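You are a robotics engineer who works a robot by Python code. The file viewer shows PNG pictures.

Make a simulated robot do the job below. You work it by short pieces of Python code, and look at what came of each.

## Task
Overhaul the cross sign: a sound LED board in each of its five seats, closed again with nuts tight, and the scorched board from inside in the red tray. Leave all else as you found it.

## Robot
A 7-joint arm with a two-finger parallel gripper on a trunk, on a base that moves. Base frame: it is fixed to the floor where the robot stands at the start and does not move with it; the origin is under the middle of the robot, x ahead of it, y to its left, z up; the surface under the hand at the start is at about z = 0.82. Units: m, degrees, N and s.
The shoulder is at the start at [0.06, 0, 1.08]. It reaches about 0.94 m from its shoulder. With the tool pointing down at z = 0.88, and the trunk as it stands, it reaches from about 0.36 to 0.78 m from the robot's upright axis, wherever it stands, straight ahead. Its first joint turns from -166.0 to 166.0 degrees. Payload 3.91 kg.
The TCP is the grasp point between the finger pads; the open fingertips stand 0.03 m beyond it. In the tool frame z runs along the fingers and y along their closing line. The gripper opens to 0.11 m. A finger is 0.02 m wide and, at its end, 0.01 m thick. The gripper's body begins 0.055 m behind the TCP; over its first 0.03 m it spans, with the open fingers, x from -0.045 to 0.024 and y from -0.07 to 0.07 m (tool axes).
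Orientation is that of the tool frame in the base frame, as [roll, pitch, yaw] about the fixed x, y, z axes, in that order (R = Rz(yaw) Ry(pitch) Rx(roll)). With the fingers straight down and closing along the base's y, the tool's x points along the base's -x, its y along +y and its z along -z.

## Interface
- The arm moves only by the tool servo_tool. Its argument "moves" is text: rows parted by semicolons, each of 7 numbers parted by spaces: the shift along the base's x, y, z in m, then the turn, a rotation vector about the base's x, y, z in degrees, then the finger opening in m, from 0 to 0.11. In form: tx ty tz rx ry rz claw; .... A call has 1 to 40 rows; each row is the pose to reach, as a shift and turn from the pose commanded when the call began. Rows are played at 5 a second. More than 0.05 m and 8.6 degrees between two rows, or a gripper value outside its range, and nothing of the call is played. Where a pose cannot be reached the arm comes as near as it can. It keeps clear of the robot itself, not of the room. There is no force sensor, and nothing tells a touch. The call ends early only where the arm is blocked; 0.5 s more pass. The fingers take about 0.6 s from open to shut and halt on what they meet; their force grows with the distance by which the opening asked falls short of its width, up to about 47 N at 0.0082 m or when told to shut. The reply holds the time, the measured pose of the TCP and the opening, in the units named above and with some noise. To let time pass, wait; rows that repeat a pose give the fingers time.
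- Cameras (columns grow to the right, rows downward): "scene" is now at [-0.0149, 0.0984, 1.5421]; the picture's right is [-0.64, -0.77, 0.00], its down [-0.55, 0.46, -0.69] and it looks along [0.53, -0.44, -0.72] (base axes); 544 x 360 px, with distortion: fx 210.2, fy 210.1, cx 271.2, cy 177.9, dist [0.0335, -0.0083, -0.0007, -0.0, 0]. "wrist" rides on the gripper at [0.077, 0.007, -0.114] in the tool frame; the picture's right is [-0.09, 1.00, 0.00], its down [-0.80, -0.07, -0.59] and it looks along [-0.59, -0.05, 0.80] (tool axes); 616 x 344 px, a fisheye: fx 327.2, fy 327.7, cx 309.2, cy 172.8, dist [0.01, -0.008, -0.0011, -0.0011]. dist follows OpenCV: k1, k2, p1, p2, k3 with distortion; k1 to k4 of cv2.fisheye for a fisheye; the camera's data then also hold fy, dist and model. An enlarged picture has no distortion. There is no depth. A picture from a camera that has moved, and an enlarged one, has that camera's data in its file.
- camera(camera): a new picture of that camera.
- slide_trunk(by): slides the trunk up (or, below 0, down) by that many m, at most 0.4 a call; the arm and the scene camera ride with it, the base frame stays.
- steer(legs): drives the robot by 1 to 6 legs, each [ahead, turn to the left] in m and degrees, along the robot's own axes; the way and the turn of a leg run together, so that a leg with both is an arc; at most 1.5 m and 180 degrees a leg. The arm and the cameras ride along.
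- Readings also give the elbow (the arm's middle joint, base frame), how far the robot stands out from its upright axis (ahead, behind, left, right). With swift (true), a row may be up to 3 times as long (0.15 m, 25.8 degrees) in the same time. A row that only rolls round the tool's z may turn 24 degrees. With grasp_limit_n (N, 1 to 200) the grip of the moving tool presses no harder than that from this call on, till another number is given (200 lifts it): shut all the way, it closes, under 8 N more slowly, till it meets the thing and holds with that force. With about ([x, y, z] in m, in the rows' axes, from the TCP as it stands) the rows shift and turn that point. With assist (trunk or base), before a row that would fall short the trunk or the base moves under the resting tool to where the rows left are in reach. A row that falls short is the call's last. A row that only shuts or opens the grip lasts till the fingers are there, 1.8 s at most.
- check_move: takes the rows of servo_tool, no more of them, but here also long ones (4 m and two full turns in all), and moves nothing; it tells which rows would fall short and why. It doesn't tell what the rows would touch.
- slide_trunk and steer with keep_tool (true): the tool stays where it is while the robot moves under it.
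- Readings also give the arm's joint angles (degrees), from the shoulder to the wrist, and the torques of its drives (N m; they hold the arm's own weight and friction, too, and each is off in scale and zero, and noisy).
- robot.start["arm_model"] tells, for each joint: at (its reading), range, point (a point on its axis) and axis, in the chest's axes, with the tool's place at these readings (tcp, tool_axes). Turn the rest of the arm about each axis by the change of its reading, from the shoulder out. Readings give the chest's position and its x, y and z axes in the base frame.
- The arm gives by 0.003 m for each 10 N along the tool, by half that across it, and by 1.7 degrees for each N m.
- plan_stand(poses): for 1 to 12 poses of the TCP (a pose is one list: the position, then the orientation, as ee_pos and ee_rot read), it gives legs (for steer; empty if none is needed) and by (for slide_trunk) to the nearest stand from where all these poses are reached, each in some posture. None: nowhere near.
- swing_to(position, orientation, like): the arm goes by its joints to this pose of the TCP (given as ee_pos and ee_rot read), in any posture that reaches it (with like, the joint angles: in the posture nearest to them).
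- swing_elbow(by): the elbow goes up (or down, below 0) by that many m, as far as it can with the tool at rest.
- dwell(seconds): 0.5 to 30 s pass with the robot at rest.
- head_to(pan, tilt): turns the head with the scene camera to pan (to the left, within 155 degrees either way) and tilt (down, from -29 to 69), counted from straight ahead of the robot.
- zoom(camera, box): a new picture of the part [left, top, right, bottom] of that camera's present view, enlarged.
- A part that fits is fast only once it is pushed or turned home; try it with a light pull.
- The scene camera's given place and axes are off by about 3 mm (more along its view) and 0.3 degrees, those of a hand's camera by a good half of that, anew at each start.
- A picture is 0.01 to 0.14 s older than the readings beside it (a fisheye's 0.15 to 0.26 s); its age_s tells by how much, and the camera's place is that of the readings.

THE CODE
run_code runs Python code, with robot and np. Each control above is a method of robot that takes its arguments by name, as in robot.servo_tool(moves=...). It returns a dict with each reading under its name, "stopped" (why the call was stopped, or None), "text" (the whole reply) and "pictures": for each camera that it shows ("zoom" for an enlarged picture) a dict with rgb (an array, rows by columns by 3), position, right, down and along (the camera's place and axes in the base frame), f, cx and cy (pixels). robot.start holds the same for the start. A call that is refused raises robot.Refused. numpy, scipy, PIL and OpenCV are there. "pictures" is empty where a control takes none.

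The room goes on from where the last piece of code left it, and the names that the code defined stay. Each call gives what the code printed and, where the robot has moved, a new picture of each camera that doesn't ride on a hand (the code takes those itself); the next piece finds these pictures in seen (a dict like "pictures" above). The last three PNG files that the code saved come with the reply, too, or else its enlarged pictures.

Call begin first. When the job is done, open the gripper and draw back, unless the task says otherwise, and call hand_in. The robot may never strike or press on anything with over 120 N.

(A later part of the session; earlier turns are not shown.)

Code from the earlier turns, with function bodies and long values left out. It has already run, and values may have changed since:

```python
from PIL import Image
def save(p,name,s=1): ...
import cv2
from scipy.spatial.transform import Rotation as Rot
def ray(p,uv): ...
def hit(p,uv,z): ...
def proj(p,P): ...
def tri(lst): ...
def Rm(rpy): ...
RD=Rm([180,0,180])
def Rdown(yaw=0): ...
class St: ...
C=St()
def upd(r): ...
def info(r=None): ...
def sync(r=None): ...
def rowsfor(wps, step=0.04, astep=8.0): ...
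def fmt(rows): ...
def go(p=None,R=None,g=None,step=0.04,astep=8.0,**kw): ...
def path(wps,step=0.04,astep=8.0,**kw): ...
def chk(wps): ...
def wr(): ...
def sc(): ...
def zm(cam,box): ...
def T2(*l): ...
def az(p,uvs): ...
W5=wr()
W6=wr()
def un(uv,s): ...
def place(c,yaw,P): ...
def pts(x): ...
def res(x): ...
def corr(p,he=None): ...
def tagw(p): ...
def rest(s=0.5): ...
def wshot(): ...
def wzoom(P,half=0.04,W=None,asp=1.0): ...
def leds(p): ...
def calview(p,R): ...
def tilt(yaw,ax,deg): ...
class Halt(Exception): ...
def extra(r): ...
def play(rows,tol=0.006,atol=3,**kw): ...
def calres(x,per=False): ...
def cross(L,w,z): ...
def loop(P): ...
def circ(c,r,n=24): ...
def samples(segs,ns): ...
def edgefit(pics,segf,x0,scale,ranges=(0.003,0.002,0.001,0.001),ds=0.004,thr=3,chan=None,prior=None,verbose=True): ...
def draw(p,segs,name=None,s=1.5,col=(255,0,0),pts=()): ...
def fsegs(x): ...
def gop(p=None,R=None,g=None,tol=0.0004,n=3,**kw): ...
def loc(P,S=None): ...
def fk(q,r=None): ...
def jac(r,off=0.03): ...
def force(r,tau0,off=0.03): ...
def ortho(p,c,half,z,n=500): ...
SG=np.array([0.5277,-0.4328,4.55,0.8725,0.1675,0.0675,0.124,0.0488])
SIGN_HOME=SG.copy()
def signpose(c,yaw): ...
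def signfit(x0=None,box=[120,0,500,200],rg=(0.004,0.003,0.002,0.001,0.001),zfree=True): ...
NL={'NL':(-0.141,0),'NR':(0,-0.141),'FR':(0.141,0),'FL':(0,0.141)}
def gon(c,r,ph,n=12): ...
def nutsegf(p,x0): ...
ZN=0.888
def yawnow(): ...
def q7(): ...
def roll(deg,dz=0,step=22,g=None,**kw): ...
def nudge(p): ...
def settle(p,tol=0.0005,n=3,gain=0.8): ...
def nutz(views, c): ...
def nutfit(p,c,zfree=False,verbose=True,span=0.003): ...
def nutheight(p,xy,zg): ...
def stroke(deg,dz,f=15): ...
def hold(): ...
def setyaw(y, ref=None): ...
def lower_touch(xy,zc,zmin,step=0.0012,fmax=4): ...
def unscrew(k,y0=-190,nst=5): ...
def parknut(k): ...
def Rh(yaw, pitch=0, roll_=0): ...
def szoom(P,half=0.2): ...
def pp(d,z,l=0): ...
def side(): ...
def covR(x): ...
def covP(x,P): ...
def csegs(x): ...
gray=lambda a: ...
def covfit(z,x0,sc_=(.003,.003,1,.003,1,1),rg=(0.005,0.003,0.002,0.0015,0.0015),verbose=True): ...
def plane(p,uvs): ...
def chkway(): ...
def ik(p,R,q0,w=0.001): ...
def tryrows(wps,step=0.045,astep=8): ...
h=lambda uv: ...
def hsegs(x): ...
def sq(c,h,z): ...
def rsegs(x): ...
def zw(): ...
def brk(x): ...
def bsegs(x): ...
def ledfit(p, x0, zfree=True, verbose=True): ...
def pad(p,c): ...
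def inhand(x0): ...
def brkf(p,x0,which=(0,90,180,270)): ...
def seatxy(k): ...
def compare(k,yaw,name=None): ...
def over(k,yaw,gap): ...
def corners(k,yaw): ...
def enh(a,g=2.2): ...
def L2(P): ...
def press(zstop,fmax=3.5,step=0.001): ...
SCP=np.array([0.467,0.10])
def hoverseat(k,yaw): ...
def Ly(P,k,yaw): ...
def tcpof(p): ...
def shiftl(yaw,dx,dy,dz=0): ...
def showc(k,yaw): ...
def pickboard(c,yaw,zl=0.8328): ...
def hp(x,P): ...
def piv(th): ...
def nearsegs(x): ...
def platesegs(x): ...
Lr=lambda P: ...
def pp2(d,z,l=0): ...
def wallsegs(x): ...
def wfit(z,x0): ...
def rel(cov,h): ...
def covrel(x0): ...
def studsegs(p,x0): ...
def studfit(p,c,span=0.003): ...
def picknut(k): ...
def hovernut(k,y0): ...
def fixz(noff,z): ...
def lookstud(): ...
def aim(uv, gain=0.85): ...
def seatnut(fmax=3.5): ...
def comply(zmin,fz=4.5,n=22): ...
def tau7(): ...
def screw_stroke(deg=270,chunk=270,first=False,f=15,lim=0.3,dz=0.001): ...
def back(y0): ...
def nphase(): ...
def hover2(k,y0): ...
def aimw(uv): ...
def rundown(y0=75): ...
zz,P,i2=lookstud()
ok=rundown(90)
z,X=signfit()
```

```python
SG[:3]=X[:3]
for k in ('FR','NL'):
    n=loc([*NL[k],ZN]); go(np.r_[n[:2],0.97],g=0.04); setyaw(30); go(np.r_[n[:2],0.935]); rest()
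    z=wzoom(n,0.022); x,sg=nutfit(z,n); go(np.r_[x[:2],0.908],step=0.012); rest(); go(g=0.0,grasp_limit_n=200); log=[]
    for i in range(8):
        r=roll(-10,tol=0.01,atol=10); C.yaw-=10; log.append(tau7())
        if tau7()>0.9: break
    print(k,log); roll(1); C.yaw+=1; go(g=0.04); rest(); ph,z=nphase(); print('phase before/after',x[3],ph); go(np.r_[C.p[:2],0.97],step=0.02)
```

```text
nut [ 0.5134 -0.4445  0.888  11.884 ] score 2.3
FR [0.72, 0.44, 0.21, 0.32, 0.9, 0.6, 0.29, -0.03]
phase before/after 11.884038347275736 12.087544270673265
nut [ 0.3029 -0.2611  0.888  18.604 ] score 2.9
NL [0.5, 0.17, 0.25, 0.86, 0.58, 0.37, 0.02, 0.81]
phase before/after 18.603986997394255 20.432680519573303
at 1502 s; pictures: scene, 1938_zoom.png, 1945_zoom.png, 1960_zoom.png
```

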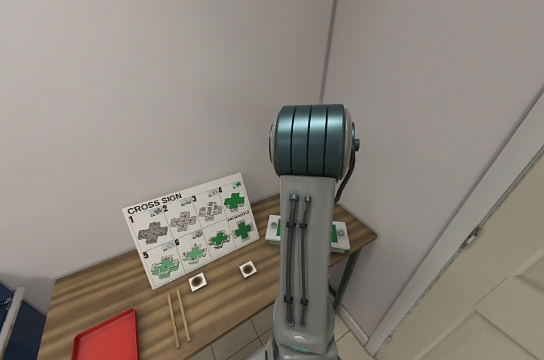

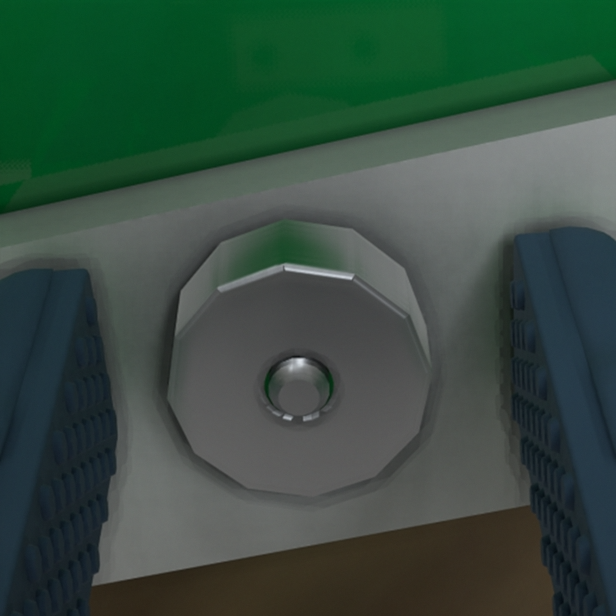

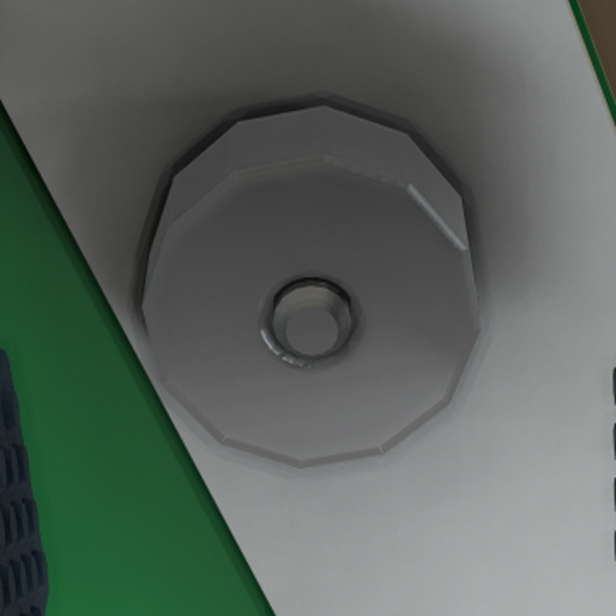

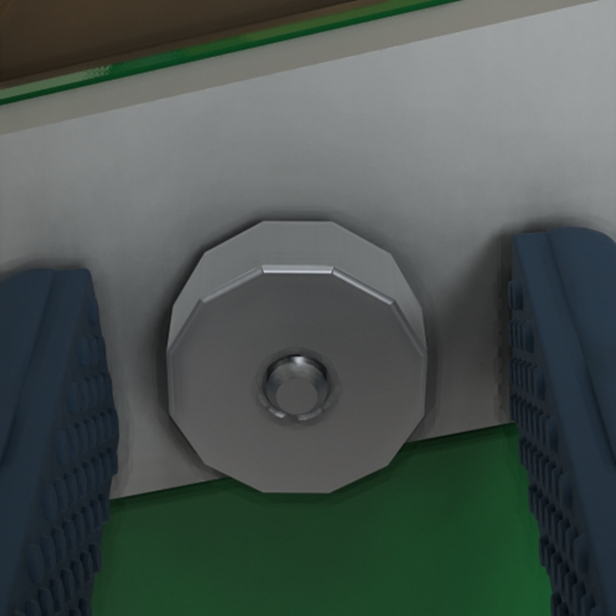

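```python
setyaw(0); go([0.35,-0.35,1.09],g=0.11); rest(); z,X=signfit(); SG[:3]=X[:3]
gp=loc([-0.1457,0.028,0.93]); go(gp+[0,0,0.06],g=0.068); setyaw(SG[2]-90); go(gp); go(gp+[0,0,0.8958-0.93],step=0.012); rest(); info()
z=tagw(zm('wrist',[120,0,500,200])); X=edgefit([z],fsegs,np.r_[SG[:3],0.873,SG[4:]],[.003,.003,1,0,0,0,0,0]); draw(z,fsegs(X),'a.png',1)
print(Rot.from_euler('z',-X[2],degrees=True).apply(tcpof(z)-np.r_[X[:2],0]))
```

```text
fit [  0.4105  -0.3525 -41.3398   0.8712   0.1675   0.0675   0.124    0.0488] n 543 med mm 0.08
t 1510.4 pos [0.3196, -0.2345, 0.8953] rot [180.0, 0.1, 48.8] w 0.0679 q [21.6, 27.9, -21.8, 133.4, 26.7, 22.5, 65.4] tau [0.81, -15.95, -2.14, -4.66, 0.23, 0.08, 0.14] stop None
fit [  0.4104  -0.3528 -41.3129   0.873    0.1675   0.0675   0.124    0.0488] n 81 med mm 0.13
[-0.1463  0.0286  0.895 ]
at 1510 s; pictures: scene, a.png
```

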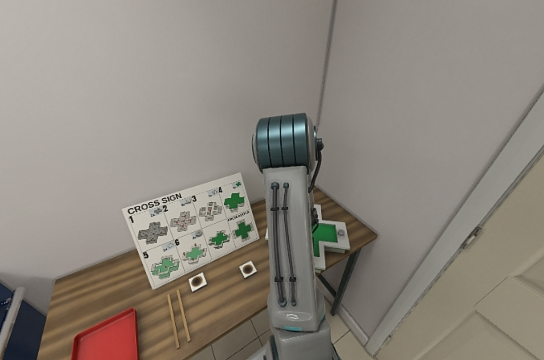

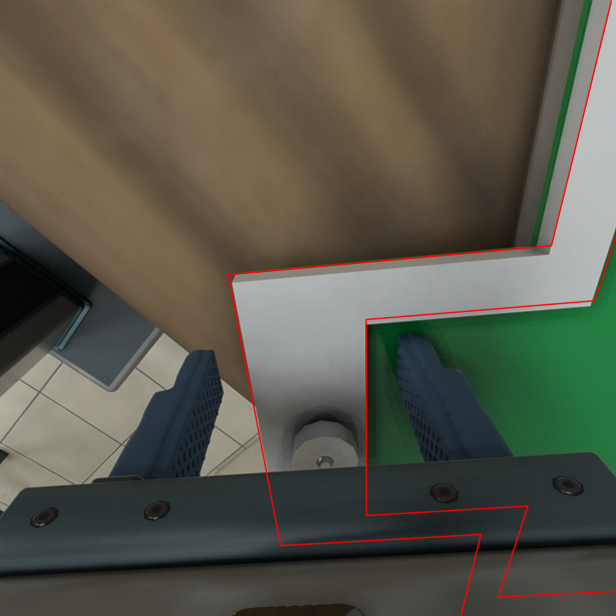

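```python
go(g=0.0,grasp_limit_n=200); r=rest(); tau0=np.array(r['joint torques'])
cur=np.array([0.4105,-0.3526,-41.3]); gl=Rot.from_euler('z',-cur[2],degrees=True).apply(C.p-np.r_[cur[:2],0]); dyt=yawnow()-cur[2]
dv=lambda h:np.array([np.cos(np.radians(h)),np.sin(np.radians(h))])
def pose_of(c,h): return place(c,h,gl).squeeze(),Rdown(h+dyt)
def drag(seq):
    rows=[(*pose_of(a-0.068*dv(h),h),0.0) for a,h in seq]
    for k in range(0,len(rows),12):
        r=play(rows[k:k+12],tol=0.015,atol=5); print((np.array(r['ee_pos'])-C.p).round(4),r['ee_rot'],r['gripper_width'],force(r,tau0)[:3].round(0))
    rest(); z=tagw(zm('wrist',[120,0,500,200])); a,h=seq[-1]; c=a-0.068*dv(h)
    X=edgefit([z],fsegs,np.r_[c-0.004*dv(h),h,0.8725,SG[4:]],[.003,.003,1,0,0,0,0,0],ranges=(0.008,0.005,0.003,0.002,0.001)); print('cmd',c,h); draw(z,fsegs(X),'a.png',1); return X
a0=cur[:2]+0.068*dv(cur[2]); aT=SIGN_HOME[:2]+0.068*dv(4.2); hd=np.degrees(np.arctan2(*(aT-a0)[::-1])); print(a0,aT,hd)
seq=[(a0+(aT-a0)*0.1*s,cur[2]+(hd-cur[2])*s) for s in np.linspace(0,1,25)[1:]]+[(a0+(aT-a0)*s,hd) for s in np.linspace(0.1,0.7,19)[1:]]
X=drag(seq)
```

```text
[ 0.4616 -0.3975] [ 0.5955 -0.4278] -12.763877517371318
[-0.0016  0.0036 -0.0016] [-179.8, -0.2, 61.2] 0.0427 [ 7. -9. -0.]
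[-0.002   0.0007 -0.0001] [-179.7, -0.3, 75.0] 0.0431 [ 5. -5.  8.]
[-0.0062  0.0018 -0.0002] [-179.2, -0.1, 75.2] 0.0426 [17. -5.  7.]
[-0.0059 -0.0012 -0.0016] [-179.4, -0.1, 75.6] 0.0426 [16. -3. 10.]
fit [  0.4797  -0.4091 -15.565    0.8725   0.1675   0.0675   0.124    0.0488] n 79 med mm 0.12
cmd [ 0.489  -0.4037] -12.763877517371318
at 1523 s; pictures: scene, a.png
```

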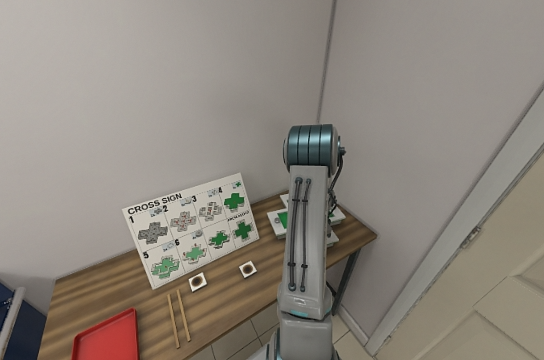

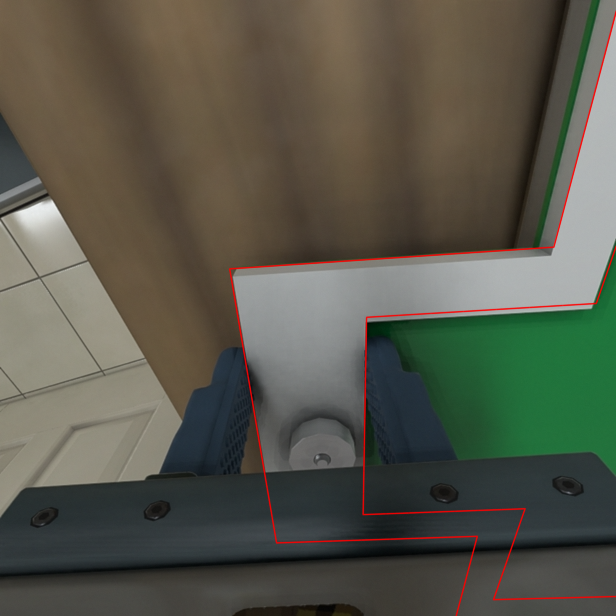

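```python
a1,h1_=seq[-1]; hT=4.2+2.6; aT2=SIGN_HOME[:2]+[0.002,0.005]+0.068*dv(hT)
seq=[(a1+(aT2-a1)*s,h1_+(hT-h1_)*s) for s in np.linspace(0,1,25)[1:]]
X=drag(seq)
m=np.array(C.last['ee_pos']); go(np.r_[m[:2],C.p[2]],Rdown((Rm(C.last['ee_rot'])*RD.inv()).as_rotvec(degrees=True)[2]),tol=0.01); go(g=0.062); r=rest(); print(r['gripper_width'])
go(C.p+[0,0,0.06],step=0.015); r=rest(); print(r['gripper_width'],r['joint torques']); C.yaw=yawnow()
go([0.42,-0.42,1.05]); setyaw(0); go([0.47,-0.44,1.10],g=0.11); rest()
x0=SIGN_HOME.copy(); z,X=signfit(x0,rg=(0.012,0.008,0.005,0.003,0.002,0.001,0.001)); print(SIGN_HOME); draw(z,fsegs(X),'a.png',1.3);
```

```text
[-0.0052  0.0005  0.    ] [-179.4, -0.4, 84.9] 0.0427 [13. -6. 13.]
[-0.0055  0.0005 -0.0008] [-179.4, -0.6, 94.6] 0.0427 [12. -6. 13.]
fit [ 0.5229 -0.4367  2.2232  0.8725  0.1675  0.0675  0.124   0.0488] n 84 med mm 0.17
cmd [ 0.5297 -0.4278] 6.799999999999999
0.0626
0.0626 [0.88, -22.59, -1.99, -8.18, 0.27, 0.06, 0.15]
fit [ 0.5219 -0.4374  2.8179  0.8715  0.1675  0.0675  0.124   0.0488] n 545 med mm 0.15
[ 0.5277 -0.4328  4.2     0.8725  0.1675  0.0675  0.124   0.0488]
at 1536 s; pictures: scene, a.png
```

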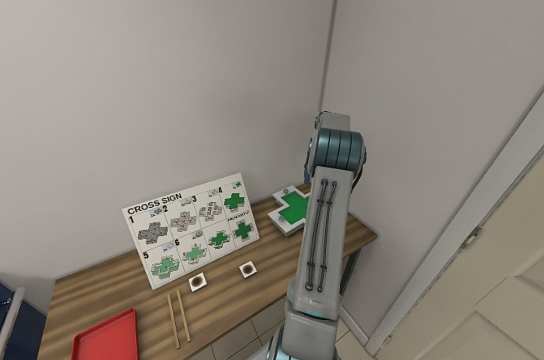

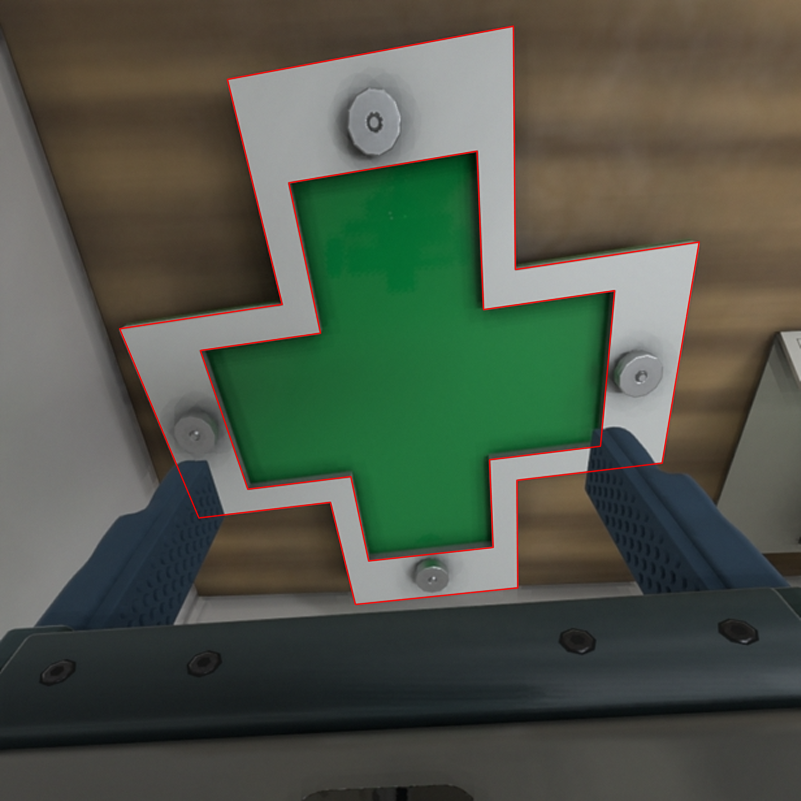

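```python
go([0.42,-0.25,1.08],g=0.064); go([0.44,0.10,1.0],Rdown(-2)); go(np.r_[SCP,0.96]); go(np.r_[SCP,0.90],step=0.03); rest()
z=wzoom(np.r_[SCP,0.832],0.04); x=edgefit([z],bsegs,[SCP[0],SCP[1],-2,0.8318,0.0247],[.002,.002,1,0,0],ranges=(0.004,0.002,0.001,0.0005),ds=0.002)
go(np.r_[x[:2],0.8545],Rdown(x[2]),step=0.015); rest(); go(g=0.0,grasp_limit_n=18); r=rest(); print(r['gripper_width'],r['ee_pos'])
go(C.p+[0,0,0.015],step=0.006); go(np.r_[C.p[:2],0.94],step=0.03)
TR=np.array([0.408,0.367]); go(np.r_[TR,0.94],Rdown(-3.5)); rest(); a=zw()
Image.fromarray(np.hstack([cv2.resize(draw(z,bsegs(x),s=1),(450,450)),cv2.resize(a['rgb'],(450,450))])).save('a.png')
```

```text
fit [ 0.4671  0.1012 -1.7341  0.8318  0.0247] n 99 med mm 0.03
0.0495 [0.468, 0.1015, 0.8544]
at 1550 s; pictures: scene, a.png
```

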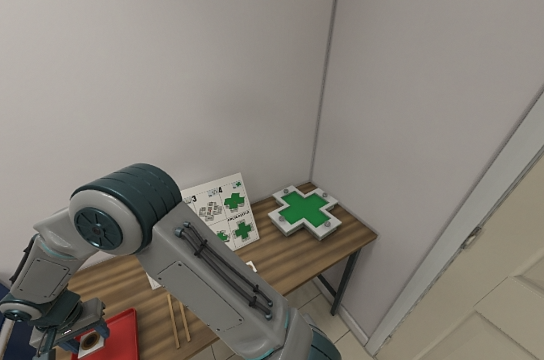

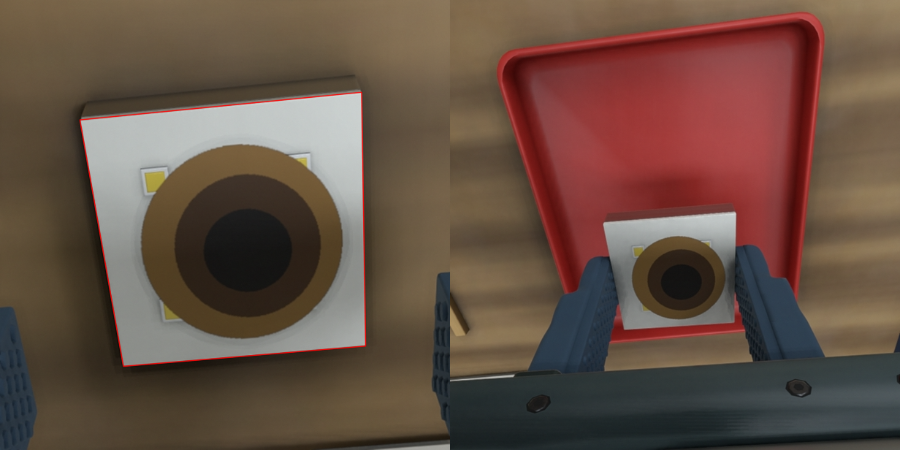

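```python
lower_touch(TR,0.860,0.850); go(g=0.064); rest(); go(np.r_[TR,0.96],step=0.02); go([0.36,0.38,1.10],RD,g=0.11); rest(); WA=wshot()
robot.head_to(pan=-42,tilt=42); ZE=szoom([0.53,-0.435,0.86],0.23)
go([0.36,0.15,1.10]); rest(); WB=wshot()
Image.fromarray(np.vstack([np.hstack([W6['rgb'],WA['rgb']]),np.hstack([W5['rgb'],WB['rgb']])])).save('a.png'); save(ZE,'b.png',2)
```

```text
touch 0.8568 [0.4099, 0.3675, 0.8584] [ 0.5  1.7 -7.7]
at 1563 s; pictures: scene, a.png, b.png
```

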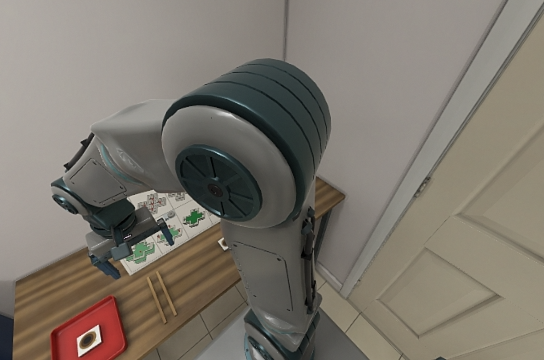

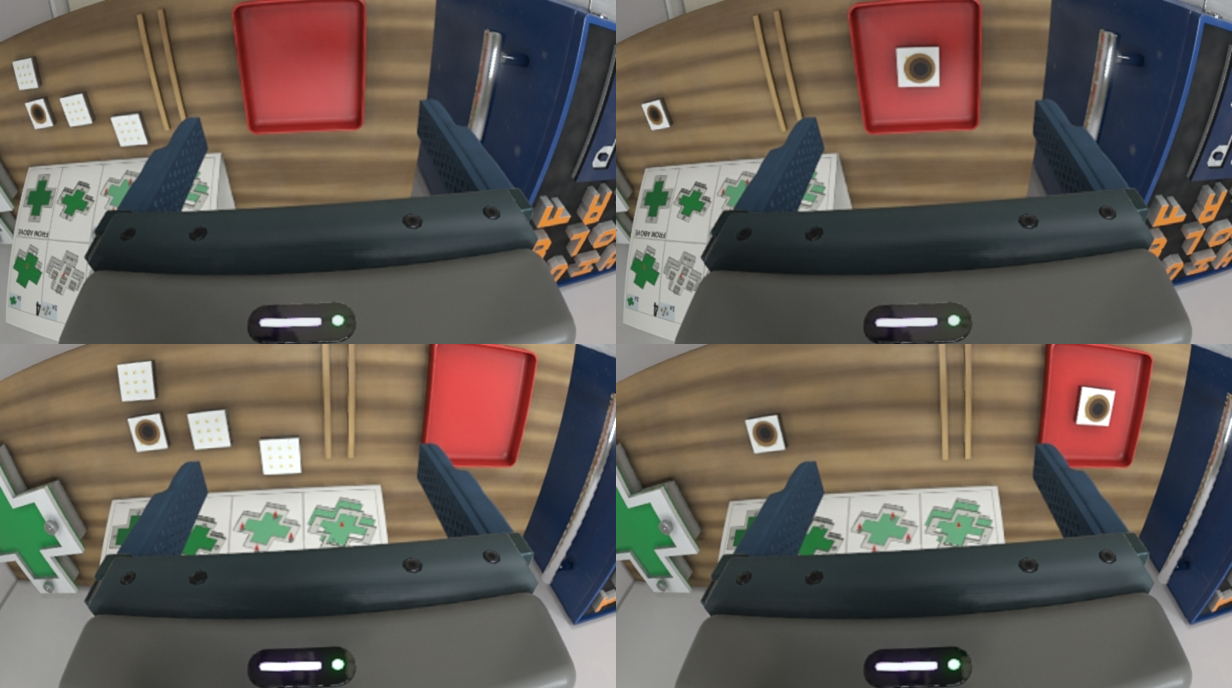

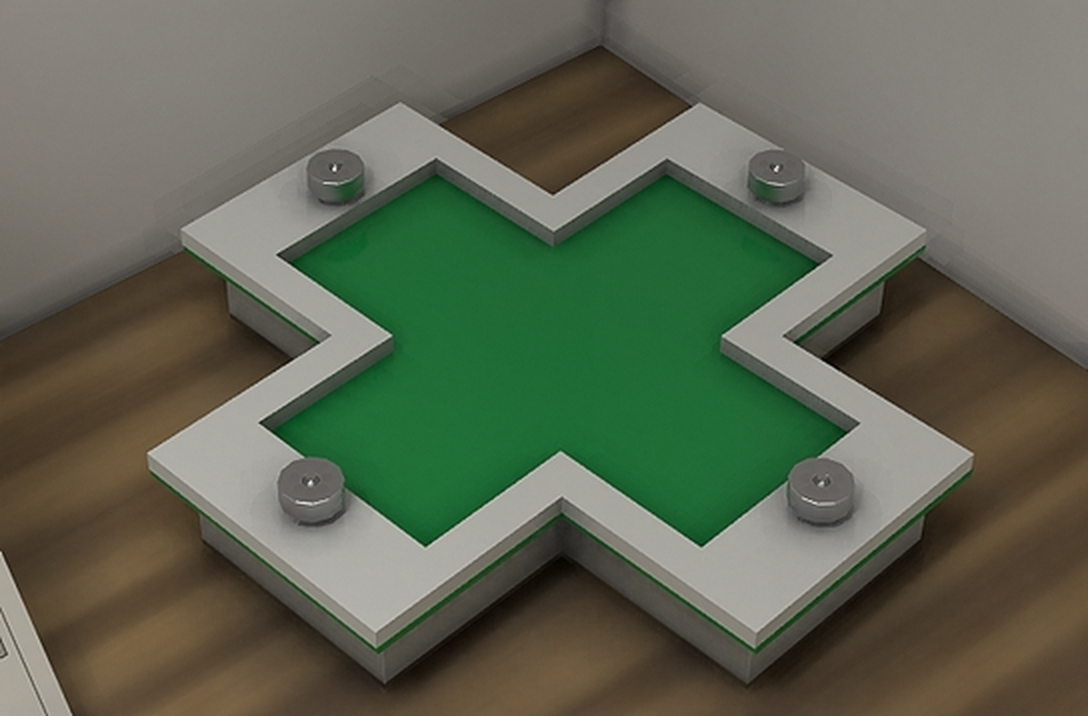

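Request:
hand_in()

```text
Handed in.
```

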